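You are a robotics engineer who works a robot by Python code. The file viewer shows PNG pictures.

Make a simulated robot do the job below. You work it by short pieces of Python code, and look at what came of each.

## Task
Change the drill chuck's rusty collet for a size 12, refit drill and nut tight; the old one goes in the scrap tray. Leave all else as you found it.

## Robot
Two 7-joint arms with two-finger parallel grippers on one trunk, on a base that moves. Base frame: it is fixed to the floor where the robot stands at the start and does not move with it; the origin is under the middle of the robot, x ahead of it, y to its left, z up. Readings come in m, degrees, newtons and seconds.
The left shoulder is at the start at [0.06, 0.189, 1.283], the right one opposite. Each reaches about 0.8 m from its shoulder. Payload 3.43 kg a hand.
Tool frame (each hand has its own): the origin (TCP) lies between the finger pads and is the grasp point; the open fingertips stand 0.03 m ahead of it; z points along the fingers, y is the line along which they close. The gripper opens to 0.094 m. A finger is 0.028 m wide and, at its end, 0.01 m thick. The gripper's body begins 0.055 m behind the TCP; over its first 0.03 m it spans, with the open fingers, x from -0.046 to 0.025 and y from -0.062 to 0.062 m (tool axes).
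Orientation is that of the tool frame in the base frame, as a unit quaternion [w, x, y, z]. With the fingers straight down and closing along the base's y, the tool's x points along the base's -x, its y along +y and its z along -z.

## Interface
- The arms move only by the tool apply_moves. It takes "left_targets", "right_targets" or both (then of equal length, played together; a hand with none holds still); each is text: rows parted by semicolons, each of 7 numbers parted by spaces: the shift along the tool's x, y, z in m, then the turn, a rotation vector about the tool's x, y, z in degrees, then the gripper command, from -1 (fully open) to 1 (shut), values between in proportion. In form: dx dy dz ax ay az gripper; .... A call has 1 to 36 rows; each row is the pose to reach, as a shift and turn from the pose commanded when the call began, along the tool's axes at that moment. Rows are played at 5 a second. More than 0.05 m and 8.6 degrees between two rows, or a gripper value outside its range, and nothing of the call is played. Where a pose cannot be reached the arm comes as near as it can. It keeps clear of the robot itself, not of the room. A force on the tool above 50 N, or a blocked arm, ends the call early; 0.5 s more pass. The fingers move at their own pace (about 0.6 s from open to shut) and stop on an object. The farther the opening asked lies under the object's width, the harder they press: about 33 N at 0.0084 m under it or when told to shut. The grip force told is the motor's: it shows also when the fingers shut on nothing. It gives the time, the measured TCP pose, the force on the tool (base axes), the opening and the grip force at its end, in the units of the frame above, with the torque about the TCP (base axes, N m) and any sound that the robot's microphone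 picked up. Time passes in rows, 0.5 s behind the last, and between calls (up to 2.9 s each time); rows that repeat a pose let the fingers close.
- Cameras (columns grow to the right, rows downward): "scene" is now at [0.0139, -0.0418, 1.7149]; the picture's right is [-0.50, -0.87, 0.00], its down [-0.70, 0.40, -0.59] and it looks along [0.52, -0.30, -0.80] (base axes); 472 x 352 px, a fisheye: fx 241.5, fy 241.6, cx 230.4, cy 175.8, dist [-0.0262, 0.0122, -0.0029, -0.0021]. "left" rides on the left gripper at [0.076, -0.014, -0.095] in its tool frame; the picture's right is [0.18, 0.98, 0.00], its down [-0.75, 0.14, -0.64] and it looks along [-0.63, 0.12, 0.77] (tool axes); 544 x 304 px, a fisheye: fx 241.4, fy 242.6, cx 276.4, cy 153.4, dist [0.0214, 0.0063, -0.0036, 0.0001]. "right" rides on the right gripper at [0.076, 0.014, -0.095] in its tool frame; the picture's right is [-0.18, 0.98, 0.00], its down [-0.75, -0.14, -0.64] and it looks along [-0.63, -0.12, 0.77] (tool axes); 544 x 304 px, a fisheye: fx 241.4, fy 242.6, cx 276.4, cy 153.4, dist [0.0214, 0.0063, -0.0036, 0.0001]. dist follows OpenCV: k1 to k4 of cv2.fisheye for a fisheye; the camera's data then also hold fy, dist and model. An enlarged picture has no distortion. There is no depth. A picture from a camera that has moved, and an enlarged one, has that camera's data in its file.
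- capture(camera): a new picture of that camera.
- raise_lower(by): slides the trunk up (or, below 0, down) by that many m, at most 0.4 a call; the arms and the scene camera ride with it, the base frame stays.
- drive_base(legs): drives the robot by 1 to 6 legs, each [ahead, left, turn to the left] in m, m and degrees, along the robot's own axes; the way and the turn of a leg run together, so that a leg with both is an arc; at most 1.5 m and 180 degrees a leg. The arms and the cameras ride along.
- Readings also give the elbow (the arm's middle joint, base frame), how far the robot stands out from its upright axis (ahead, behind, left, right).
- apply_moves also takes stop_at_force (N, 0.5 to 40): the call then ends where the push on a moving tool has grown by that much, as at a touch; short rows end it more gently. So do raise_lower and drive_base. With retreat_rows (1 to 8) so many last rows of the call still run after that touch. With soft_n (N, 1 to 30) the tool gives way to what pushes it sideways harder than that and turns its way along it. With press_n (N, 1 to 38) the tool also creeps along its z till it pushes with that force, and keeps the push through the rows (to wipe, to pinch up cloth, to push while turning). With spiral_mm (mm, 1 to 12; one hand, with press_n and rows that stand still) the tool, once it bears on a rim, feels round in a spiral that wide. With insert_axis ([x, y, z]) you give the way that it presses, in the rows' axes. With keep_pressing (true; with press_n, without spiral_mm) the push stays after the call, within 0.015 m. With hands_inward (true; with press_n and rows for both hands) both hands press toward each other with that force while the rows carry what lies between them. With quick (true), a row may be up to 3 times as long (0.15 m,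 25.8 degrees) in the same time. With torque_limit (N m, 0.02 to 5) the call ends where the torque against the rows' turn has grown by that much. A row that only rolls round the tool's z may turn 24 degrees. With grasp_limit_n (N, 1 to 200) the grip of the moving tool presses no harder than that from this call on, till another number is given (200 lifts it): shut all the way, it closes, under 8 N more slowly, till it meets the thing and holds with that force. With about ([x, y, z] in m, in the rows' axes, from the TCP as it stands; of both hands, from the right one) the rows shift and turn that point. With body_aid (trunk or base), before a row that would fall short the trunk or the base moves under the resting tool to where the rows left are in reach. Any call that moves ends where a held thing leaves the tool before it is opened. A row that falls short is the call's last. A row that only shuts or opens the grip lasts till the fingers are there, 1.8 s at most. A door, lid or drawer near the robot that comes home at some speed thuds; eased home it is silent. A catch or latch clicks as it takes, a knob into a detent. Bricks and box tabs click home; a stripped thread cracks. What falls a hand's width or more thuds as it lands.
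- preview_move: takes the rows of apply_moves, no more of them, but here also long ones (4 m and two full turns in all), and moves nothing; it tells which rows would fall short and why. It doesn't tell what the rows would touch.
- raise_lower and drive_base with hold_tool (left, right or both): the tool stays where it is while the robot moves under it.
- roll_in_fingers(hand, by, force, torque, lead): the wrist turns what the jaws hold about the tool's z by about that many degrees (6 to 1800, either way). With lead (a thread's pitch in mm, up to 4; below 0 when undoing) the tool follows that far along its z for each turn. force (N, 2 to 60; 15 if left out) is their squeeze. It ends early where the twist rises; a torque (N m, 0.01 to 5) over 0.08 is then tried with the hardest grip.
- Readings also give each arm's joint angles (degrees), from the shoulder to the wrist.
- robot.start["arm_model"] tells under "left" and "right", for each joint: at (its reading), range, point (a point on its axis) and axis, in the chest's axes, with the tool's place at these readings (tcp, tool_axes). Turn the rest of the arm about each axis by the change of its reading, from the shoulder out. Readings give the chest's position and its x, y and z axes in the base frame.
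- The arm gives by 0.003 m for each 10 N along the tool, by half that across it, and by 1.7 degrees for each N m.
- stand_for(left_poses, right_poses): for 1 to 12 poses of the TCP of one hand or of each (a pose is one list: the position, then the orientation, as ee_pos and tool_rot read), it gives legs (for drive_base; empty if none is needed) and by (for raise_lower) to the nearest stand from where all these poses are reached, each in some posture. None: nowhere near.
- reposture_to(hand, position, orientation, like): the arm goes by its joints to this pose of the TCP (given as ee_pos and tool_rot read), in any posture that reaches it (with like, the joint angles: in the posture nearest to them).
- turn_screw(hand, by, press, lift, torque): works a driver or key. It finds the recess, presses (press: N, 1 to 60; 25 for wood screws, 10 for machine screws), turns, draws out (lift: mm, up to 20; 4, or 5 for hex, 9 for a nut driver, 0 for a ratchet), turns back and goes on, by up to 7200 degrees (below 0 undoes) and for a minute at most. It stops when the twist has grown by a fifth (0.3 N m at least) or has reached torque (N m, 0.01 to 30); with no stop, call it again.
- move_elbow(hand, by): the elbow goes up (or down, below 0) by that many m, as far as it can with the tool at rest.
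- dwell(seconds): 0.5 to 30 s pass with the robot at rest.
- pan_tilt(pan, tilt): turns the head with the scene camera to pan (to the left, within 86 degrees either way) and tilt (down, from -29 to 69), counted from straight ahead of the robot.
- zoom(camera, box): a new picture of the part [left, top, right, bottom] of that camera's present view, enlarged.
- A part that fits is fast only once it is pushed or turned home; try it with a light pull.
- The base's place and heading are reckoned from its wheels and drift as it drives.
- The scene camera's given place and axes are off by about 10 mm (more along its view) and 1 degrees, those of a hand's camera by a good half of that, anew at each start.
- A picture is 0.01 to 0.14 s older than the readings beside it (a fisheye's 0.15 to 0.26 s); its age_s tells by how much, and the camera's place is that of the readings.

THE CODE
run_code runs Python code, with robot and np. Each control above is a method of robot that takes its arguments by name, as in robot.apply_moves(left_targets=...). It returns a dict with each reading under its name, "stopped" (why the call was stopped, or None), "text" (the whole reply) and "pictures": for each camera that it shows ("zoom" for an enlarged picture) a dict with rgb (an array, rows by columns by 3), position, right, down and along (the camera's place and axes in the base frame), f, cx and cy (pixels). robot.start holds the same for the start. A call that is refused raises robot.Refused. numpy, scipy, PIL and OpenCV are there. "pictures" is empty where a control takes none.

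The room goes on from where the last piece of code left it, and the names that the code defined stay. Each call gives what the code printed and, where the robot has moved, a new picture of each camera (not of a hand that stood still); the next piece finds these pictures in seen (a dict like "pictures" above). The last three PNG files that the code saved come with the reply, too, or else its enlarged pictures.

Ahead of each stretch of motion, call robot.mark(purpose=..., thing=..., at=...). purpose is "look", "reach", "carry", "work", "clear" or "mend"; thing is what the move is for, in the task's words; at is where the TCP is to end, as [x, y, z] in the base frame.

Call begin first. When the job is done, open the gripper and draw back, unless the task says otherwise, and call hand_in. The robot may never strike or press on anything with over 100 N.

Request:
begin()

```text
The code runs in /workdir/runs/start0.
t: 0.0
left_ee_pos: [0.3947, 0.1278, 1.2484]
left_tool_rot: [-0.001, 0.001, 1.0, 0.0]
left_wrist_force: [0.0, -0.1, -0.7]
left_moment: [-0.02, 0.03, -0.03]
left_grip_width: 0.0943
left_grip_force: 0.0
left_joint angles: [-10.3, 11.8, 0.3, 114.3, 0.0, 53.6, 10.3]
left_elbow: [0.1574, 0.1679, 1.5865]
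right_ee_pos: [0.3921, -0.2722, 1.2051]
right_tool_rot: [-0.001, 0.0, 1.0, -0.001]
right_wrist_force: [0.0, 0.2, -0.2]
right_moment: [-0.02, -0.02, 0.0]
right_grip_width: 0.0944
right_grip_force: 0.2
right_joint angles: [14.2, 9.8, 13.0, 110.6, 0.0, 46.5, -14.2]
right_elbow: [0.1793, -0.2177, 1.5728]
trunk travel left (down, up): [-0.855, 0.135]
robot x, y, heading: [0.0056, -0.0007, 0.0]
stands out: [0.441, 0.23, 0.265, 0.335]
chest position: [0.0023, -0.0003, 1.2823]
chest axes: [[1.0, 0.0, -0.0013], [0.0, 1.0, 0.0004], [0.0013, -0.0004, 1.0]]
head pan, tilt: [-29.8, 53.5]
at 0 s; pictures: scene, right, left
```

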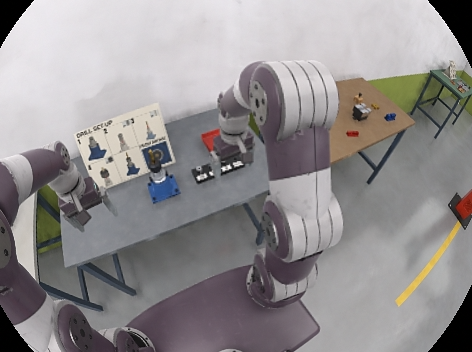

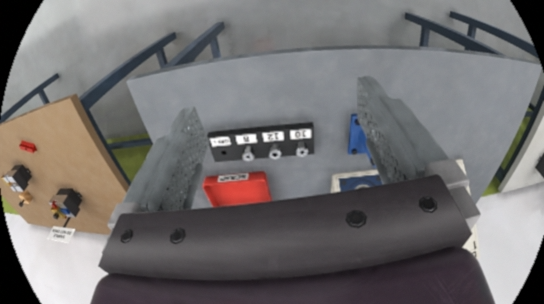

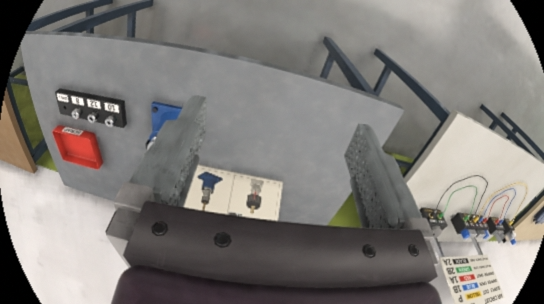

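```python
from PIL import Image
import cv2
def save(p,name): Image.fromarray(np.asarray(p['rgb']).astype(np.uint8)).save(name)
z1=robot.zoom(camera='scene',box=[70,95,190,200])['pictures']['zoom']; save(z1,'a.png')
z2=robot.zoom(camera='scene',box=[130,140,200,210])['pictures']['zoom']; save(z2,'b.png')
z3=robot.zoom(camera='right',box=[195,110,325,210])['pictures']['zoom']; save(z3,'c.png')
print({k:v for k,v in z1.items() if k!='rgb'}, z1['rgb'].shape)
print(robot.start.keys()); print(robot.start['arm_model'])
```

```text
{'position': array([ 0.0139, -0.0418,  1.7149]), 'right': array([-4.973e-01, -8.676e-01,  3.000e-04]), 'down': array([-0.6978,  0.3998, -0.5944]), 'along': array([ 0.5155, -0.2958, -0.8042]), 'f': 708.4, 'cx': 591.9, 'cy': 342.4, 'age_s': 0.253} (472, 472, 3)
dict_keys(['stopped', 'text', 't', 'left_ee_pos', 'left_tool_rot', 'left_wrist_force', 'left_moment', 'left_grip_width', 'left_grip_force', 'left_joint angles', 'left_elbow', 'right_ee_pos', 'right_tool_rot', 'right_wrist_force', 'right_moment', 'right_grip_width', 'right_grip_force', 'right_joint angles', 'right_elbow', 'trunk travel left (down, up)', 'robot x, y, heading', 'stands out', 'chest position', 'chest axes', 'head pan, tilt', 'pictures', 'arm_model'])
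{'left': {'at': [-10.26, 11.75, 0.27, 114.34, 0.0, 53.62, 10.25], 'range': [[-129.0, 129.0], [-18.0, 155.0], [-26.0, 95.0], [2.0, 147.0], [-164.0, 164.0], [-115.0, 55.0], [-172.0, 172.0]], 'point': [[0.0585, 0.1893, -0.0996], [0.0584, 0.1893, 0.0004], [0.09, 0.1836, 0.1559], [0.1557, 0.1717, 0.304], [0.2446, 0.1557, 0.2808], [0.3905, 0.1292, 0.1719], [0.3906, 0.1292, 0.1019]], 'axis': [[-0.0013, 0.0004, 1.0], [0.1781, 0.984, -0.0001], [0.1781, 0.984, -0.0001], [0.1781, 0.984, -0.0001], [-0.7931, 0.1436, 0.5918], [0.1781, 0.984, -0.0001], [-0.0015, 0.0004, 1.0]], 'slides': [False, False, False, False, False, False, False], 'tcp': [0.3908, 0.1292, -0.0331], 'tool_axes': [[-1.0, 0.0001, -0.0015], [0.0001, 1.0, -0.0004], [0.0015, -0.0004, -1.0]]}, 'right': {'at': [14.22, 9.81, 13.05, 110.61, -0.01, 46.52, -14.21], 'range': [[-129.0, 129.0], [-18.0, 155.0], [-26.0, 95.0], [2.0, 147.0], [-164.0, 164.0], [-115.0, 55.0], [-172.0, 172.0]], 'point': [[0.0585, -0.1884, -0.0995], [0.0584, -0.1883, 0.0005], [0.0844, -0.1949, 0.157], [0.175, -0.2179, 0.29], [0.259, -0.2392, 0.2557], [0.3886, -0.272, 0.1294], [0.3887, -0.272, 0.0594]], 'axis': [[0.0013, -0.0004, -1.0], [0.2456, 0.9694, -0.0001], [0.2456, 0.9694, -0.0001], [0.2456, 0.9694, -0.0001], [0.7045, -0.1785, -0.6869], [0.2455, 0.9694, -0.0002], [0.0015, -0.0005, -1.0]], 'slides': [False, False, False, False, False, False, False], 'tcp': [0.3889, -0.2721, -0.0756], 'tool_axes': [[-1.0, 0.0, -0.0015], [0.0, 1.0, -0.0005], [0.0015, -0.0005, -1.0]]}}
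at 0 s; pictures: a.png, b.png, c.png
```

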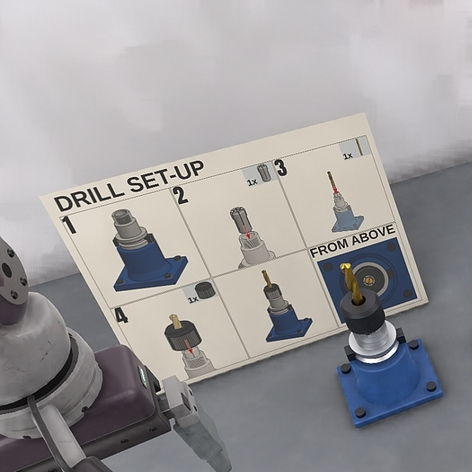

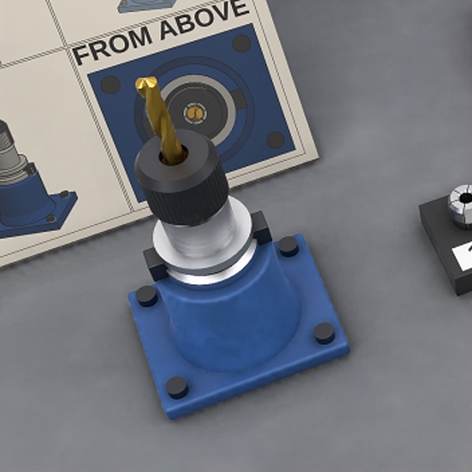

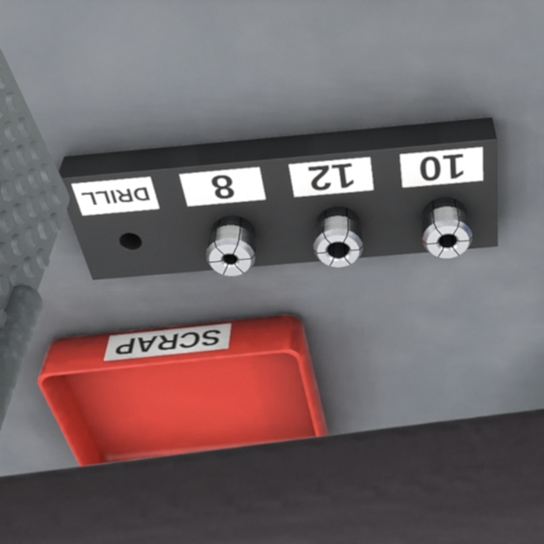

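```python
def zm(cam,box,name=None,scale=1):
    p=robot.zoom(camera=cam,box=[float(b) for b in box])['pictures']['zoom']
    if name:
        im=Image.fromarray(np.asarray(p['rgb']).astype(np.uint8))
        if scale!=1: im=im.resize((int(im.width*scale),int(im.height*scale)),Image.LANCZOS)
        im.save(name)
    return p
zm('scene',[80,120,135,175],'a.png',2)
zm('scene',[115,105,170,160],'b.png',2)
zm('scene',[92,145,147,200],'c.png',2)
```

```text
at 0 s; pictures: a.png, b.png, c.png
```

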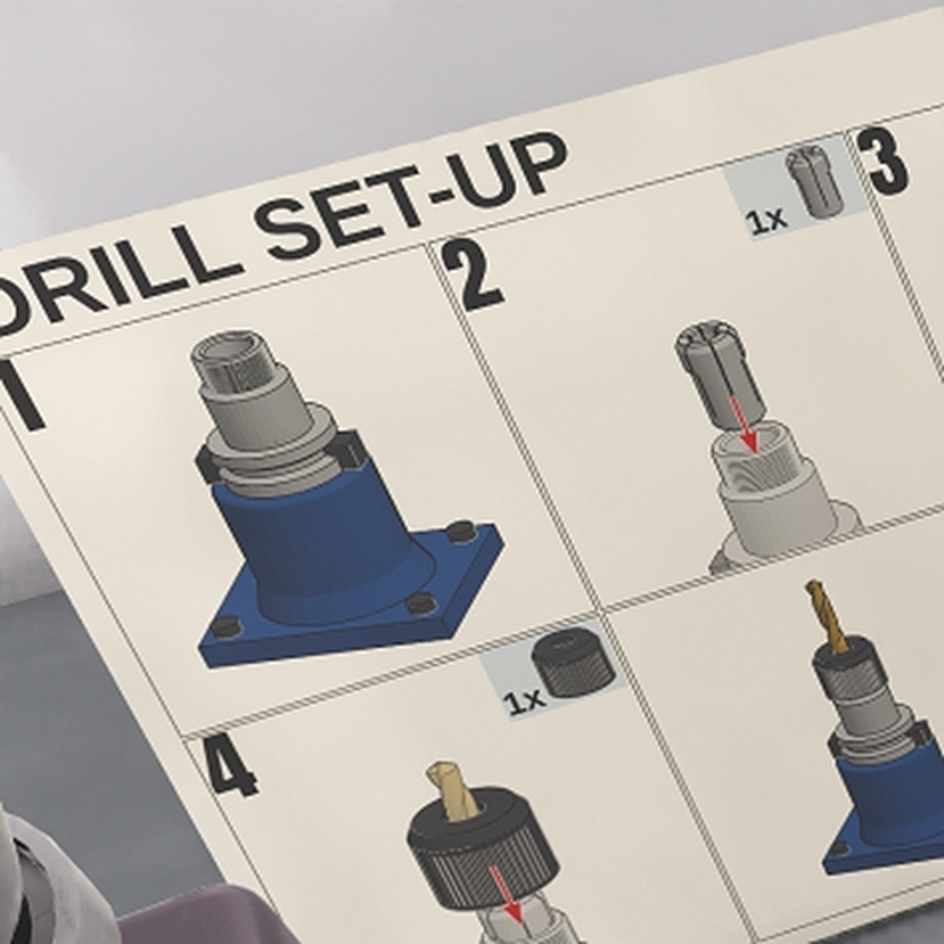

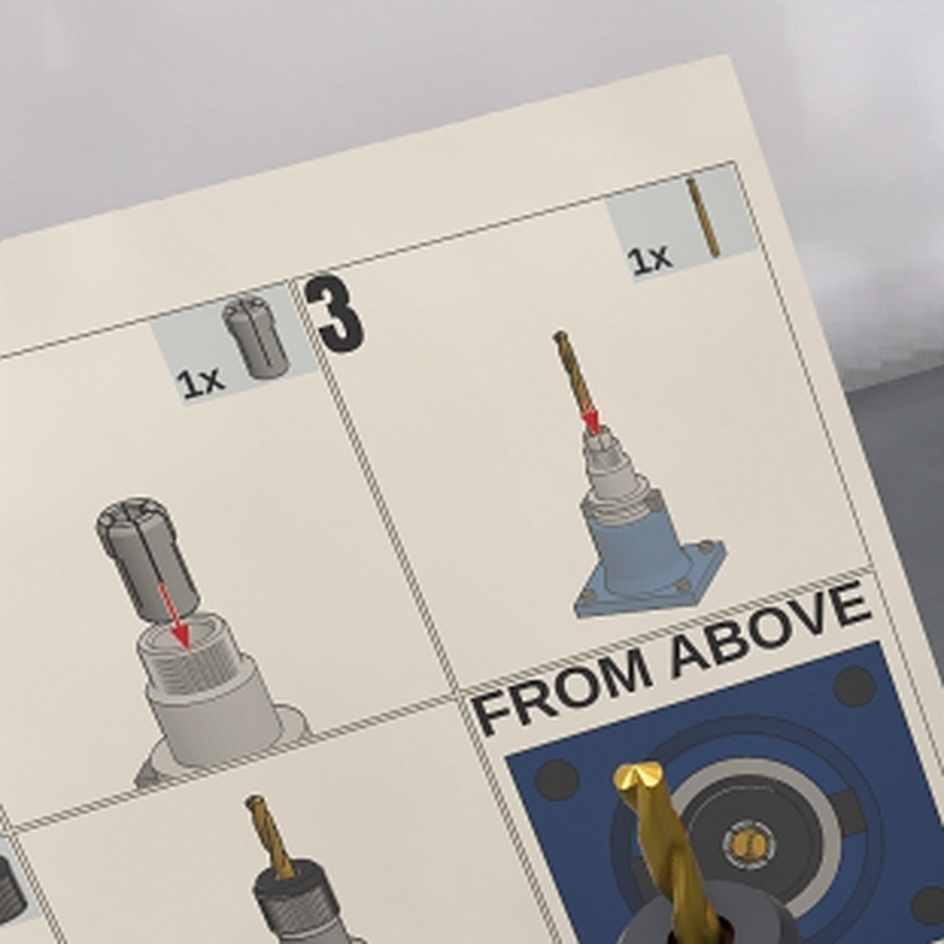

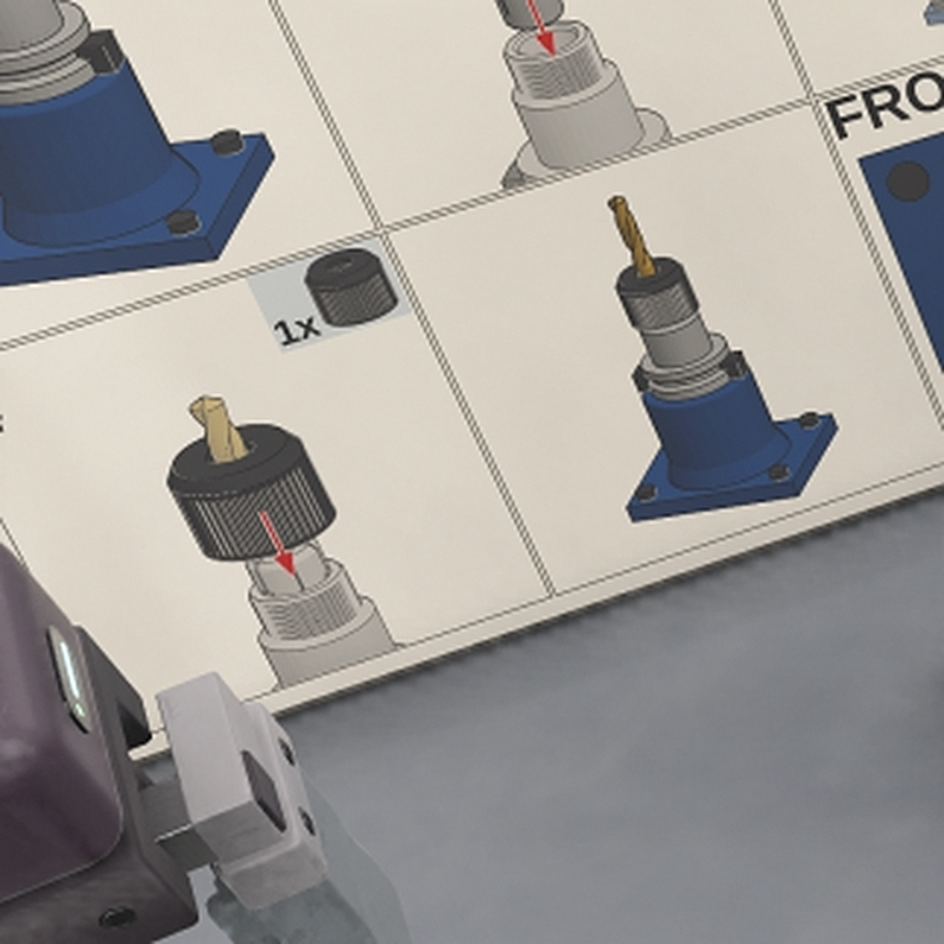

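```python
def ray(p,u,v,scale=1):
    u=(u+0.5)/scale-0.5; v=(v+0.5)/scale-0.5
    if 'dist' in p and p.get('dist') is not None and np.any(p['dist']):
        K=np.array([[p['f'],0,p['cx']],[0,p.get('fy',p['f']),p['cy']],[0,0,1]],float)
        xy=cv2.fisheye.undistortPoints(np.array([[[u,v]]],float),K,np.array(p['dist'],float))[0,0]
    else:
        xy=np.array([(u-p['cx'])/p['f'],(v-p['cy'])/p.get('fy',p['f'])])
    d=xy[0]*np.array(p['right'])+xy[1]*np.array(p['down'])+np.array(p['along'])
    return np.array(p['position'],float),d/np.linalg.norm(d)
def tri(rays):
    A=np.zeros((3,3));b=np.zeros(3)
    for o,d in rays:
        M=np.eye(3)-np.outer(d,d);A+=M;b+=M@o
    x=np.linalg.solve(A,b)
    return x,[round(float(np.linalg.norm(np.cross(x-o,d))),4) for o,d in rays]
def onz(r,z):
    o,d=r;return o+d*(z-o[2])/d[2]
np.set_printoptions(precision=4,suppress=True)
sR=zm('scene',[186,145,246,205],'a.png',2)
lR=zm('left',[45,80,135,170],'b.png',2)
lC=zm('left',[130,85,210,165],'c.png',2)
rR=z3; sC=z2
print({k:v for k,v in robot.start['pictures']['left'].items() if k!='rgb'})
print({k:v for k,v in lR.items() if k!='rgb'})
```

```text
{'position': array([0.3169, 0.1133, 1.342 ]), 'right': array([-0.1833,  0.983 , -0.0001]), 'down': array([0.7537, 0.1406, 0.6421]), 'along': array([ 0.6312,  0.1176, -0.7666]), 'f': 241.4, 'cx': 276.4, 'cy': 153.4, 'fy': 242.6, 'dist': array([ 0.0214,  0.0063, -0.0036,  0.0001]), 'model': 'fisheye', 'age_s': 0.2}
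{'position': array([0.3169, 0.1133, 1.342 ]), 'right': array([-0.1833,  0.983 , -0.0001]), 'down': array([0.7537, 0.1406, 0.6421]), 'along': array([ 0.6312,  0.1176, -0.7666]), 'f': 705.5, 'cx': 1008.1, 'cy': 396.4, 'age_s': 0.2}
at 0 s; pictures: a.png, b.png, c.png
```

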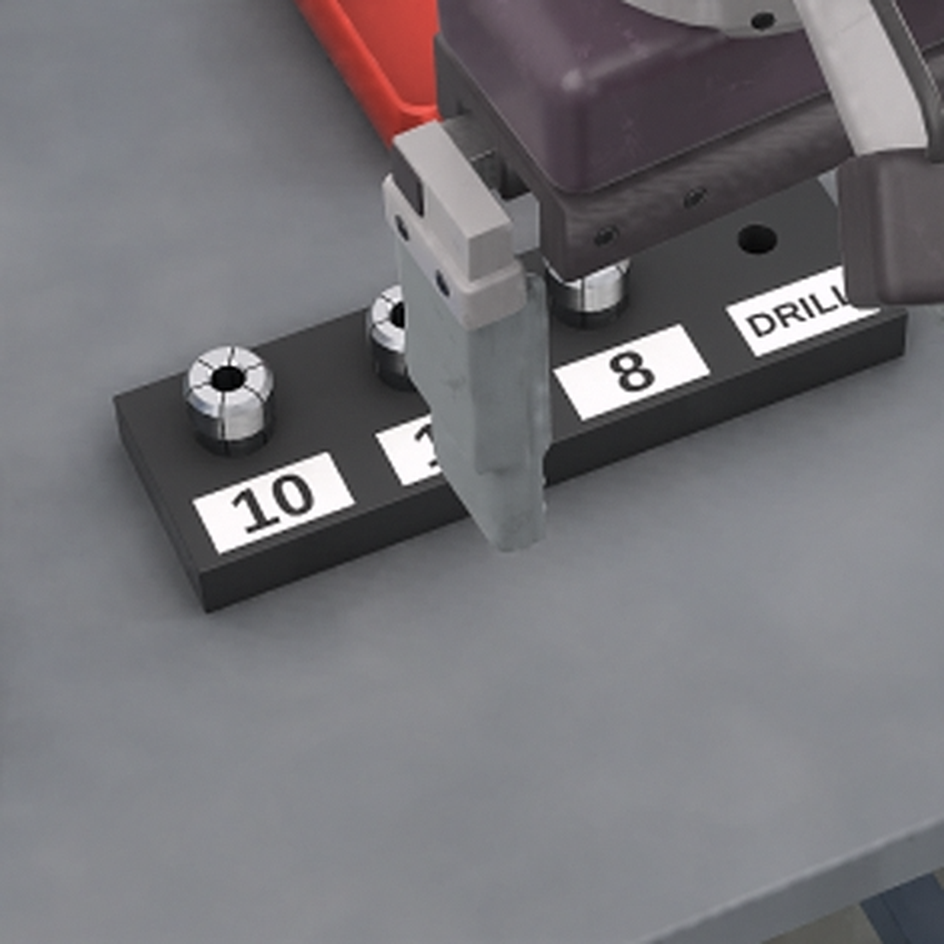

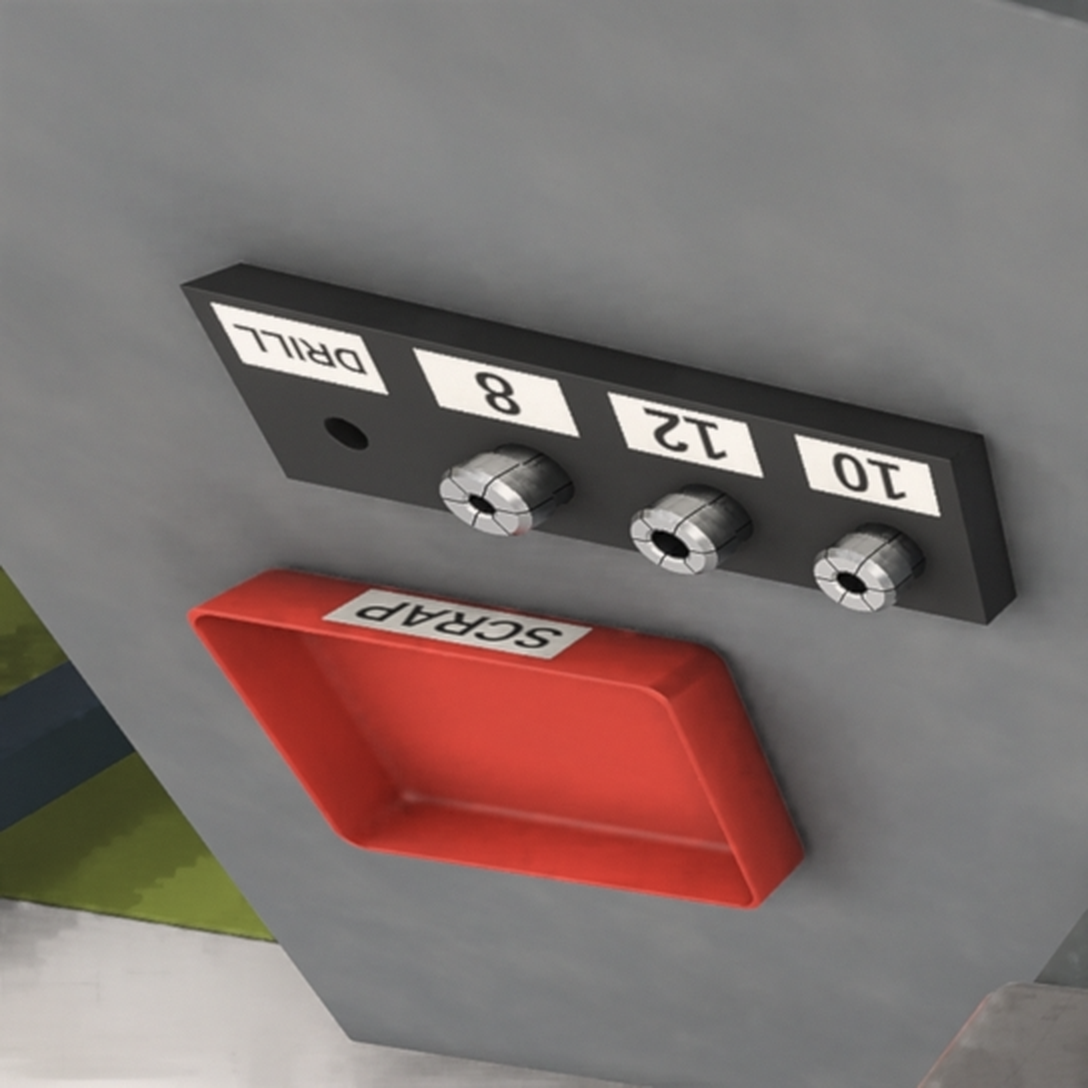

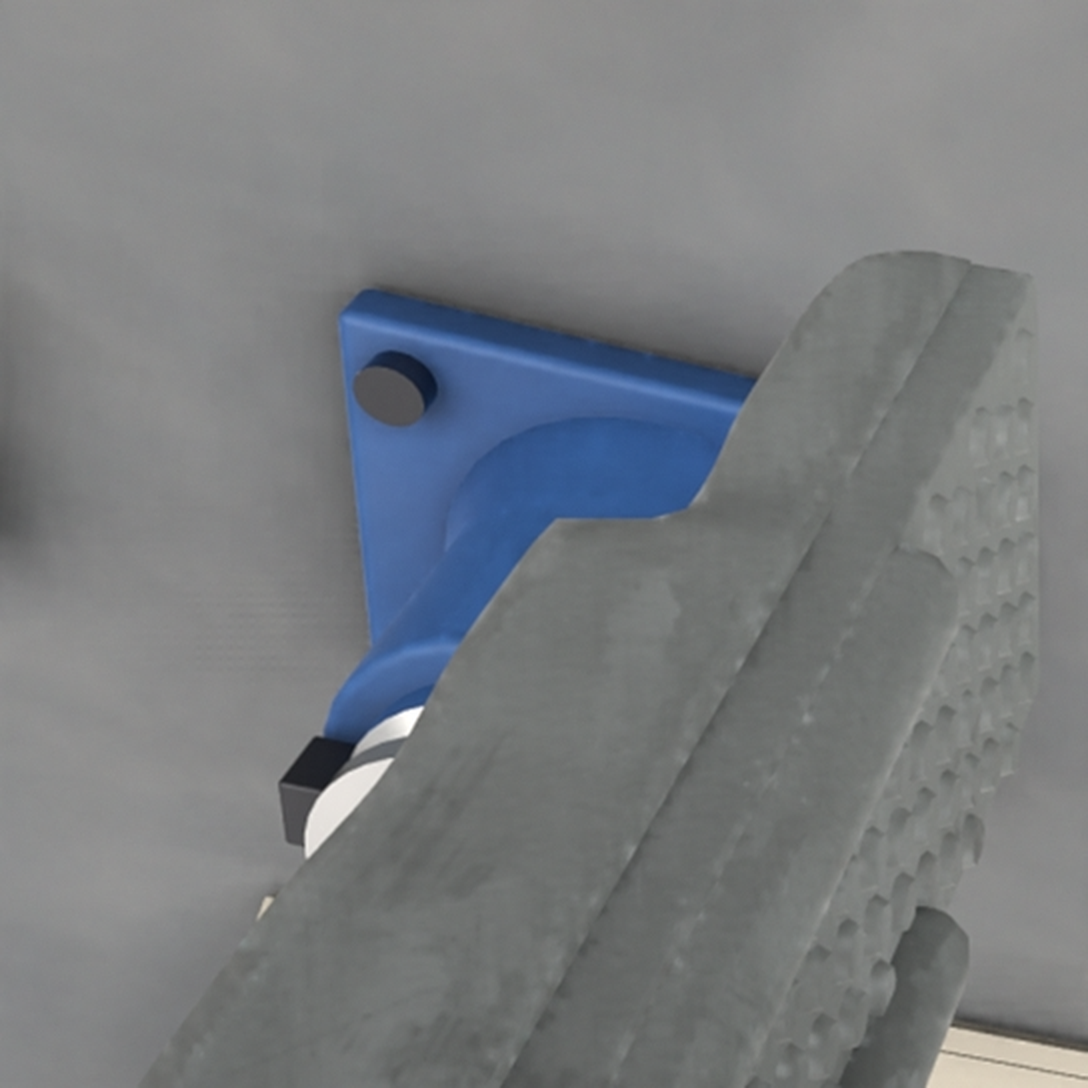

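```python
pts={
'c10':[(sR,228,377,2),(lR,852,583,2),(rR,447,240,1)],
'c12':[(lR,671,544,2),(rR,338.5,249.5,1)],
'c8':[(lR,482,505,2),(rR,230,259,1)],
'hole':[(sR,757,239,2),(lR,347,433,2),(rR,131,241,1)],
'l10a':[(sR,194,501,2),(lR,940,516,2),(rR,483,180.5,1)],
'l10b':[(sR,220,553,2),(lR,930,464,2),(rR,482.5,147,1)],
'l8a':[(sR,555,371,2),(lR,579,437,2),(rR,265,200,1)],
'l8b':[(sR,709,373,2),(lR,414,348,2),(rR,179,174,1)],
'rk_bot':[(sR,207,611,2),(lR,984,436,2),(rR,492,118,1)],
'rk_bot2':[(sR,905,352,2),(lR,241,263,2),(rR,66,156,1)],
'tray1':[(lR,660,692,2),(rR,297,352,1)],
'tray2':[(lR,192,613,2),(rR,41,378,1)],
}
for k,v in pts.items():
    print(k,*tri([ray(*a) for a in v]), tri([ray(*a) for a in v[-2:]])[0])
rC=zm('right',[335,100,395,160],'a.png',2)
sC2=zm('scene',[138,143,178,183],'b.png',2)
sC3=zm('scene',[140,165,185,210],'c.png',2)
```

```text
c10 [ 0.6619 -0.2584  0.8845] [0.0136, 0.0088, 0.0068] [ 0.6696 -0.2652  0.8831]
c12 [ 0.6656 -0.3268  0.8818] [0.0026, 0.0026] [ 0.6656 -0.3268  0.8818]
c8 [ 0.6626 -0.3899  0.8796] [0.0023, 0.0023] [ 0.6626 -0.3899  0.8796]
hole [ 0.644  -0.4357  0.8649] [0.0148, 0.0075, 0.0107] [ 0.6587 -0.4529  0.8536]
l10a [ 0.6421 -0.2346  0.861 ] [0.0138, 0.0092, 0.0062] [ 0.6484 -0.2406  0.8613]
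l10b [ 0.6212 -0.2332  0.8593] [0.0132, 0.0091, 0.0056] [ 0.6266 -0.2387  0.8601]
l8a [ 0.6317 -0.3548  0.8618] [0.015, 0.0084, 0.0089] [ 0.6418 -0.3656  0.8567]
l8b [ 0.6056 -0.3962  0.8624] [0.0147, 0.0079, 0.0097] [ 0.6164 -0.4098  0.8545]
rk_bot [ 0.6189 -0.2253  0.837 ] [0.0131, 0.0096, 0.0053] [ 0.6237 -0.2306  0.8384]
rk_bot2 [ 0.5951 -0.4622  0.8424] [0.0141, 0.0076, 0.0101] [ 0.6074 -0.4796  0.8308]
tray1 [ 0.751  -0.3702  0.8721] [0.0011, 0.0011] [ 0.751  -0.3702  0.8721]
tray2 [ 0.7497 -0.5441  0.8655] [0.0005, 0.0005] [ 0.7497 -0.5441  0.8655]
at 0 s; pictures: a.png, b.png, c.png
```

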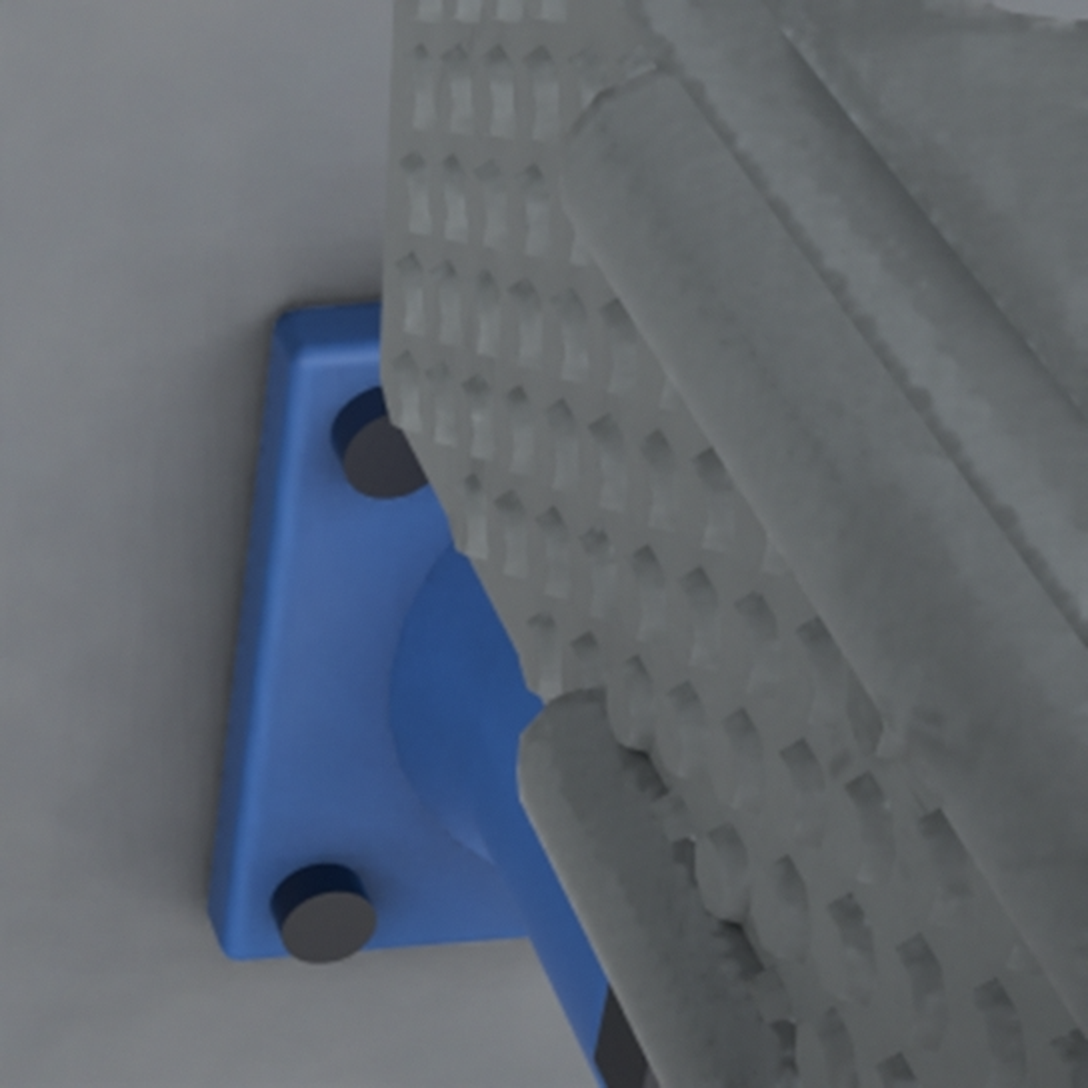

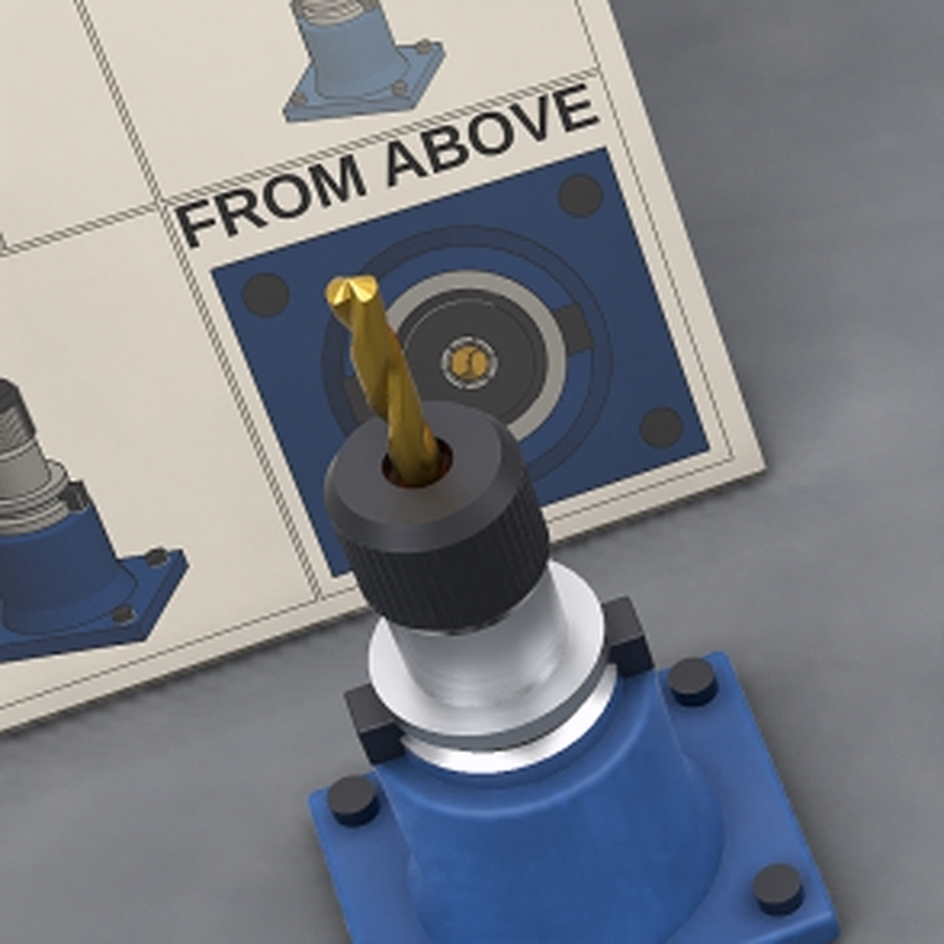

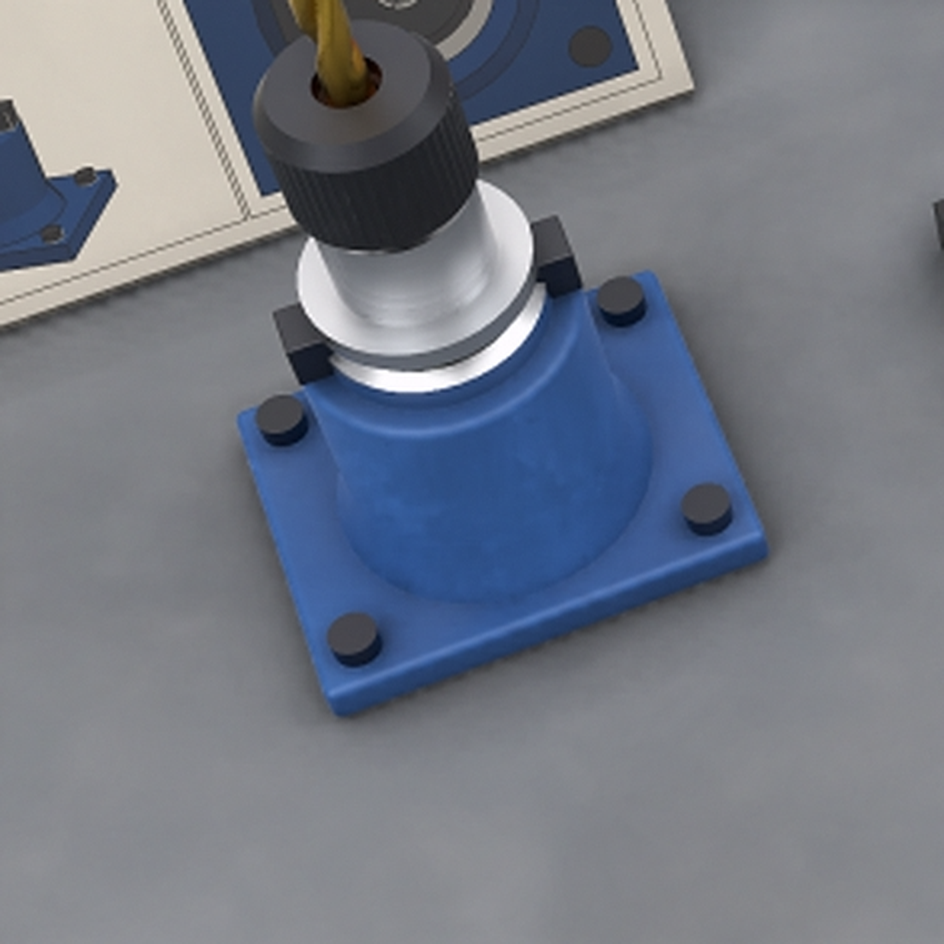

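```python
from scipy.optimize import least_squares
from scipy.spatial.transform import Rotation as Rot
def strip(p,cam):
    q={k:v for k,v in p.items() if k!='rgb'}; q['cam']=cam; return q
for p in (sR,sC,sC2,sC3,z1): p['cam']='scene'
for p in (lR,lC): p['cam']='left'
for p in (rR,rC): p['cam']='right'
def zm(cam,box,name=None,scale=2):
    p=robot.zoom(camera=cam,box=[float(b) for b in box])['pictures']['zoom']; p['cam']=cam
    if name:
        im=Image.fromarray(np.asarray(p['rgb']).astype(np.uint8))
        if scale!=1: im=im.resize((int(im.width*scale),int(im.height*scale)),Image.LANCZOS)
        im.save(name)
    return p
CAL={c:np.zeros(6) for c in ('scene','left','right')}
def campose(p,cal=None):
    cal=CAL if cal is None else cal
    e=cal[p['cam']]
    R=np.array([p['right'],p['down'],p['along']],float).T
    U,_,Vt=np.linalg.svd(R); R=U@Vt
    return np.array(p['position'],float)+R@e[3:], R@Rot.from_rotvec(e[:3]).as_matrix()
def proj(p,X,scale=1,cal=None):
    o,R=campose(p,cal); c=(np.atleast_2d(X)-o)@R
    if p.get('dist') is not None:
        r=np.hypot(c[:,0],c[:,1]); th=np.arctan2(r,c[:,2]); k=p['dist']
        td=th*(1+k[0]*th**2+k[1]*th**4+k[2]*th**6+k[3]*th**8); xy=c[:,:2]*(td/np.maximum(r,1e-12))[:,None]
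    else: xy=c[:,:2]/c[:,2:]
    uv=np.c_[xy[:,0]*p['f']+p['cx'],xy[:,1]*p.get('fy',p['f'])+p['cy']]
    uv=(uv+0.5)*scale-0.5
    return uv[0] if np.ndim(X)==1 else uv
def cray(p,u,v,scale=1,cal=None):
    o,R=campose(p,cal); q=dict(p); q.update(position=o,right=R[:,0],down=R[:,1],along=R[:,2]); return ray(q,u,v,scale)
pts.update({
'bNR':[(sC3,706,503,2),(lC,390,396,2),(rC,389,458,2)],
'bFR':[(sC3,620,295,2),(rC,328,927,2)],
'bNL':[(sC3,353,634,2)],
'bFL':[(sC3,280,415,2)],
'nut':[(sC2,418,463,2)],
'tip':[(sC2,351,286,2)],
})
def cons(P):
    r=[]
    for grp in (['l10a','l10b','l8a','l8b','hole'],['c10','c12','c8'],['rk_bot','rk_bot2'],['tray1','tray2'],['bNR','bFR','bNL','bFL']):
        r+=[(P[g][2]-P[grp[0]][2])/0.0003 for g in grp[1:]]
    c=(P['bNR']+P['bFR']+P['bNL']+P['bFL'])/4
    r+=list((P['nut']-c)[:2]/0.0003)+list((P['tip']-c)[:2]/0.0005)
    return r
def BA(pts,cons,P0,verbose=True):
    names=list(pts); cams=list(CAL)
    sig={'scene':np.r_[[np.radians(.7)]*3,.007,.007,.012],'left':np.r_[[np.radians(.4)]*3,.0035,.0035,.006],'right':np.r_[[np.radians(.4)]*3,.0035,.0035,.006]}
    def un(x): return {c:x[6*i:6*i+6] for i,c in enumerate(cams)},{n:x[18+3*i:21+3*i] for i,n in enumerate(names)}
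    def f(x):
        cal,P=un(x); r=[]
        for c in cams: r+=list(cal[c]/sig[c])
        for n in names:
            for (p,u,v,s) in pts[n]:
                o,d=cray(p,u,v,s,cal); w=P[n]-o; L=np.linalg.norm(w)
                r+=list(np.cross(w,d)/np.hypot(0.0007*L,0.0002))
        return np.array(r+cons(P))
    x0=np.concatenate([CAL[c] for c in cams]+[P0.get(n,np.array([.66,-.1,.9])) for n in names])
    s=least_squares(f,x0,x_scale=0.01); cal,P=un(s.x)
    cov=np.linalg.inv(s.jac.T@s.jac); sc,sP=un(np.sqrt(np.diag(cov)))
    if verbose:
        print('cost',s.cost,len(s.fun))
        for c in cams: print(c,np.degrees(cal[c][:3]),cal[c][3:]*1000,'+-',np.degrees(sc[c][:3]).round(2),(sc[c][3:]*1000).round(1))
        for n in names: print(n,P[n],(sP[n]*1000).round(1))
    return cal,P
cal,P=BA(pts,cons,{}); CAL.update(cal)
a=onz(cray(sC2,327,500,2),P['nut'][2]-.004); b=onz(cray(sC2,522,450,2),P['nut'][2]-.004); print('nut dia',np.linalg.norm(a-b))
print('card corners',onz(cray(sC2,765,468,2),P['rk_bot'][2]),onz(cray(sC2,0,735,2),P['rk_bot'][2]))
S0=robot.start['pictures']['scene'];S0['cam']='scene'
print('table edge',onz(cray(sR,650,935,2),P['rk_bot'][2]),onz(cray(sR,940,818,2),P['rk_bot'][2]),onz(cray(S0,64,265),P['rk_bot'][2]))
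```

```text
cost 10.278567926108314 156
scene [0.9031 0.6942 0.1574] [-3.2822 -2.7188 -6.8665] +- [0.33 0.26 0.26] [4.8 5.8 6.7]
left [ 0.1928 -0.1607 -0.2684] [-0.1354 -4.0215 -5.125 ] +- [0.31 0.29 0.23] [3.2 2.9 4.6]
right [0.0913 0.0571 0.3124] [0.9343 2.8586 5.5816] +- [0.31 0.32 0.22] [3.2 2.9 4.7]
c10 [ 0.6608 -0.2643  0.8931] [6.9 4.3 8. ]
c12 [ 0.6558 -0.3236  0.8931] [6.9 4.9 8. ]
c8 [ 0.6512 -0.3837  0.8931] [6.9 5.6 8. ]
hole [ 0.6455 -0.4427  0.8704] [6.9 6.4 8.3]
l10a [ 0.641  -0.2404  0.8704] [6.7 4.1 8.3]
l10b [ 0.619  -0.2384  0.8704] [6.4 4.  8.3]
l8a [ 0.6312 -0.3602  0.8704] [6.7 5.3 8.3]
l8b [ 0.6054 -0.4017  0.8704] [6.4 5.8 8.3]
rk_bot [ 0.6163 -0.2305  0.849 ] [6.5 4.  8.6]
rk_bot2 [ 0.5958 -0.468   0.849 ] [6.5 6.7 8.6]
tray1 [ 0.739  -0.3658  0.8836] [8.3 5.7 8.6]
tray2 [ 0.7316 -0.5289  0.8836] [8.4 8.  8.6]
bNR [ 0.6227 -0.1331  0.8679] [6.5 3.4 8.5]
bFR [ 0.7061 -0.1394  0.8679] [7.6 3.6 8.5]
bNL [ 0.6308 -0.0293  0.8679] [6.8 3.3 8.5]
bFL [ 0.7147 -0.036   0.8679] [7.8 3.4 8.5]
nut [ 0.6686 -0.0845  1.0366] [7.1 3.3 6.6]
tip [ 0.6686 -0.0846  1.1016] [7.1 3.3 5.9]
nut dia 0.049549859230122034
card corners [ 0.7894 -0.1942  0.849 ] [0.8058 0.0497 0.849 ]
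table edge [ 0.4516 -0.2908  0.849 ] [ 0.4431 -0.3833  0.849 ] [0.5273 0.4796 0.849 ]
at 0 s; pictures: none, as the robot has not moved
```

```python
AM=robot.start['arm_model']
def fk(hand,q):
    m=AM[hand]; R=np.eye(3); t=np.zeros(3)
    for i in range(7):
        Ri=Rot.from_rotvec(np.array(m['axis'][i])*np.radians(q[i]-m['at'][i])).as_matrix(); p=np.array(m['point'][i])
        t=t+R@(p-Ri@p); R=R@Ri
    return R@np.array(m['tcp'])+t, R@np.array(m['tool_axes']).T
RD=np.diag([-1.,1,-1])
def Rdown(yaw): return Rot.from_euler('z',yaw,degrees=True).as_matrix()@RD
def ik(hand,p,R,chest):
    m=AM[hand]; lo,hi=np.array(m['range']).T
    def f(q):
        a,B=fk(hand,q); return np.r_[(a+chest-p)*1000,np.degrees(Rot.from_matrix(B@R.T).as_rotvec())*5,(q-np.array(m['at']))*0.002]
    s=least_squares(f,np.clip(m['at'],lo+2.1,hi-2.1),bounds=(lo+2,hi-2)); return s.x.round(0),round(np.linalg.norm(s.fun[:6]),1)
for bx,by in((0.20,-0.10),(0.22,-0.11)):
    ch=np.array([0.0023+bx,by,1.2823]); print(bx,by)
    for h,p in (('left',[.669,-.085,1.18]),('left',[.669,-.085,1.05]),('right',[.669,-.085,1.18]),('right',[.669,-.085,1.04]),('right',[.78,-.42,.895]),('right',[.656,-.324,.905]),('right',[.645,-.443,.97])):
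        print(' ',h,p,*ik(h,np.array(p),Rdown(0),ch))
q=[0,0,1,0]
print(robot.stand_for(left_poses=[[.669,-.085,1.18]+q,[.669,-.085,1.05]+q],right_poses=[[.669,-.085,1.18]+q,[.669,-.085,1.04]+q,[.78,-.42,.895]+q,[.656,-.324,.905]+q])['text'])
zm('scene',[60,170,330,352],'a.png',2)
```

```text
0.2 -0.1
  left [0.669, -0.085, 1.18] [-23.  35.  -0.  93.   0.  52.  23.] 0.0
  left [0.669, -0.085, 1.05] [-23.  47.   6.  93.   0.  34.  23.] 0.0
  right [0.669, -0.085, 1.18] [-26.  43. -12.  96.   0.  53.  26.] 1.0
  right [0.669, -0.085, 1.04] [-26.  46.  14.  84.   0.  36.  26.] 0.0
  right [0.78, -0.42, 0.895] [ 14.  87.   1.  47.  -0.  45. -14.] 0.0
  right [0.656, -0.324, 0.905] [ 5. 57. 24. 85.  0. 15. -5.] 0.0
  right [0.645, -0.443, 0.97] [ 22.  48.  21.  88.  -0.  22. -22.] 0.0
0.22 -0.11
  left [0.669, -0.085, 1.18] [-23.  31.   1.  99.   0.  49.  23.] 0.0
  left [0.669, -0.085, 1.05] [-23.  43.   9.  98.   0.  31.  23.] 0.0
  right [0.669, -0.085, 1.18] [-29.  30.   9.  88.   0.  53.  29.] 0.0
  right [0.669, -0.085, 1.04] [-29.  43.  16.  87.   0.  34.  29.] 0.0
  right [0.78, -0.42, 0.895] [ 14.  80.   6.  56.   0.  39. -14.] 0.0
  right [0.656, -0.324, 0.905] [ 4. 54. 27. 89.  0. 11. -4.] 0.0
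  right [0.645, -0.443, 0.97] [ 22.  45.  24.  93.  -0.  19. -22.] 0.0
legs: [[0.3, -0.075, 0.0]]
by: 0.0
at 0 s; pictures: scene, a.png
```

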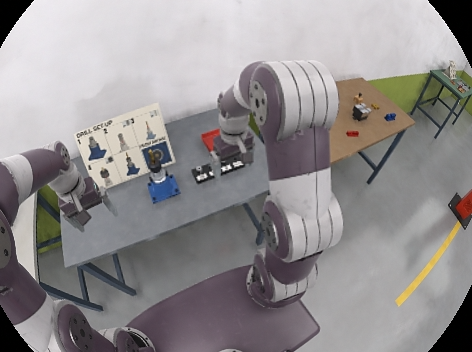

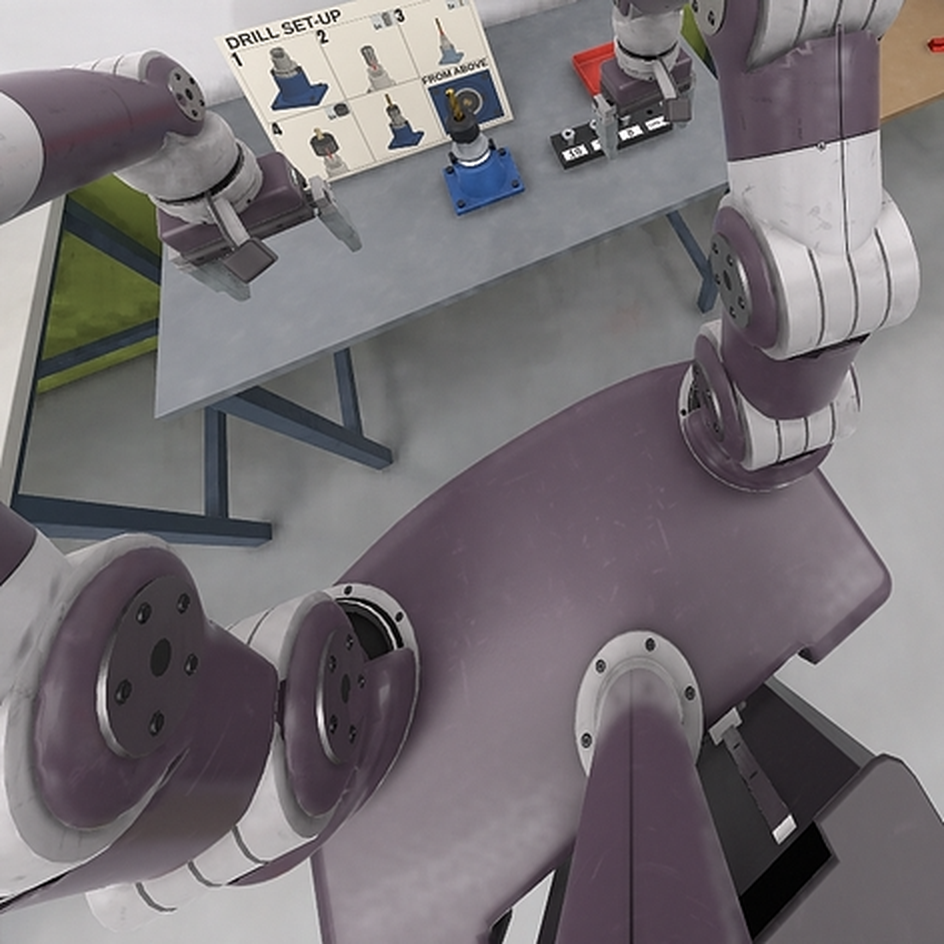

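```python
robot.mark(purpose='reach',thing="drill chuck's nut",at=[0.635,0.038,1.248])
r=robot.drive_base(legs=[[0.24,-0.09,0]]); print(r['text'])
```

```text
t: 2.4
left_ee_pos: [0.6242, 0.0443, 1.2469]
left_tool_rot: [0.0, -0.005, 1.0, 0.0]
left_wrist_force: [-0.4, -0.5, 0.5]
left_moment: [-0.02, 0.0, 0.02]
left_grip_width: 0.0943
left_grip_force: 0.2
left_joint angles: [-10.3, 11.7, 0.3, 114.4, 0.0, 53.7, 10.3]
left_elbow: [0.3893, 0.0819, 1.5856]
right_ee_pos: [0.6264, -0.3571, 1.206]
right_tool_rot: [0.0, -0.005, 1.0, 0.0]
right_wrist_force: [0.0, -0.2, 0.0]
right_moment: [0.0, 0.0, 0.03]
right_grip_width: 0.0944
right_grip_force: 0.1
right_joint angles: [14.2, 9.7, 13.0, 110.7, 0.0, 46.6, -14.2]
right_elbow: [0.4096, -0.3041, 1.5758]
trunk travel left (down, up): [-0.855, 0.135]
robot x, y, heading: [0.2298, -0.087, 0.5]
stands out: [0.441, 0.263, 0.264, 0.335]
chest position: [0.2342, -0.0898, 1.2814]
chest axes: [[0.9999, 0.0111, -0.0017], [-0.0111, 0.9999, 0.0005], [0.0017, -0.0005, 1.0]]
head pan, tilt: [-29.8, 53.5]
at 2 s; pictures: scene, right, left
```

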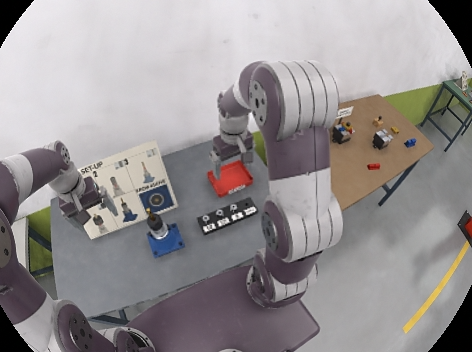

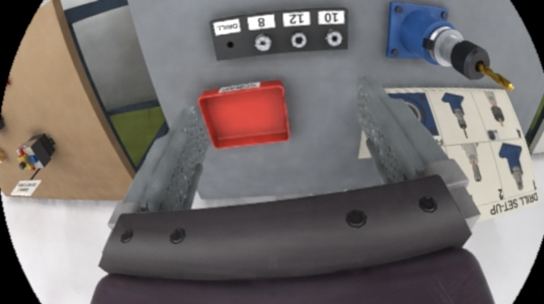

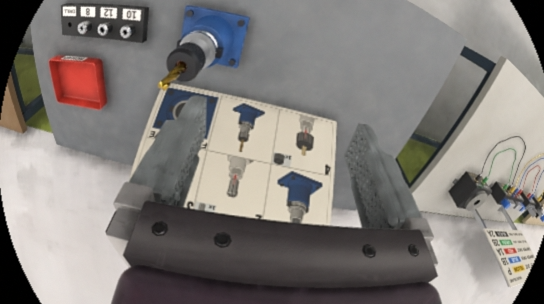

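```python
sD=zm('scene',[135,198,197,260],'a.png')
lD=zm('left',[155,0,255,95],'b.png')
rD=zm('right',[385,0,520,100],'c.png')
```

```text
at 2 s; pictures: a.png, b.png, c.png
```

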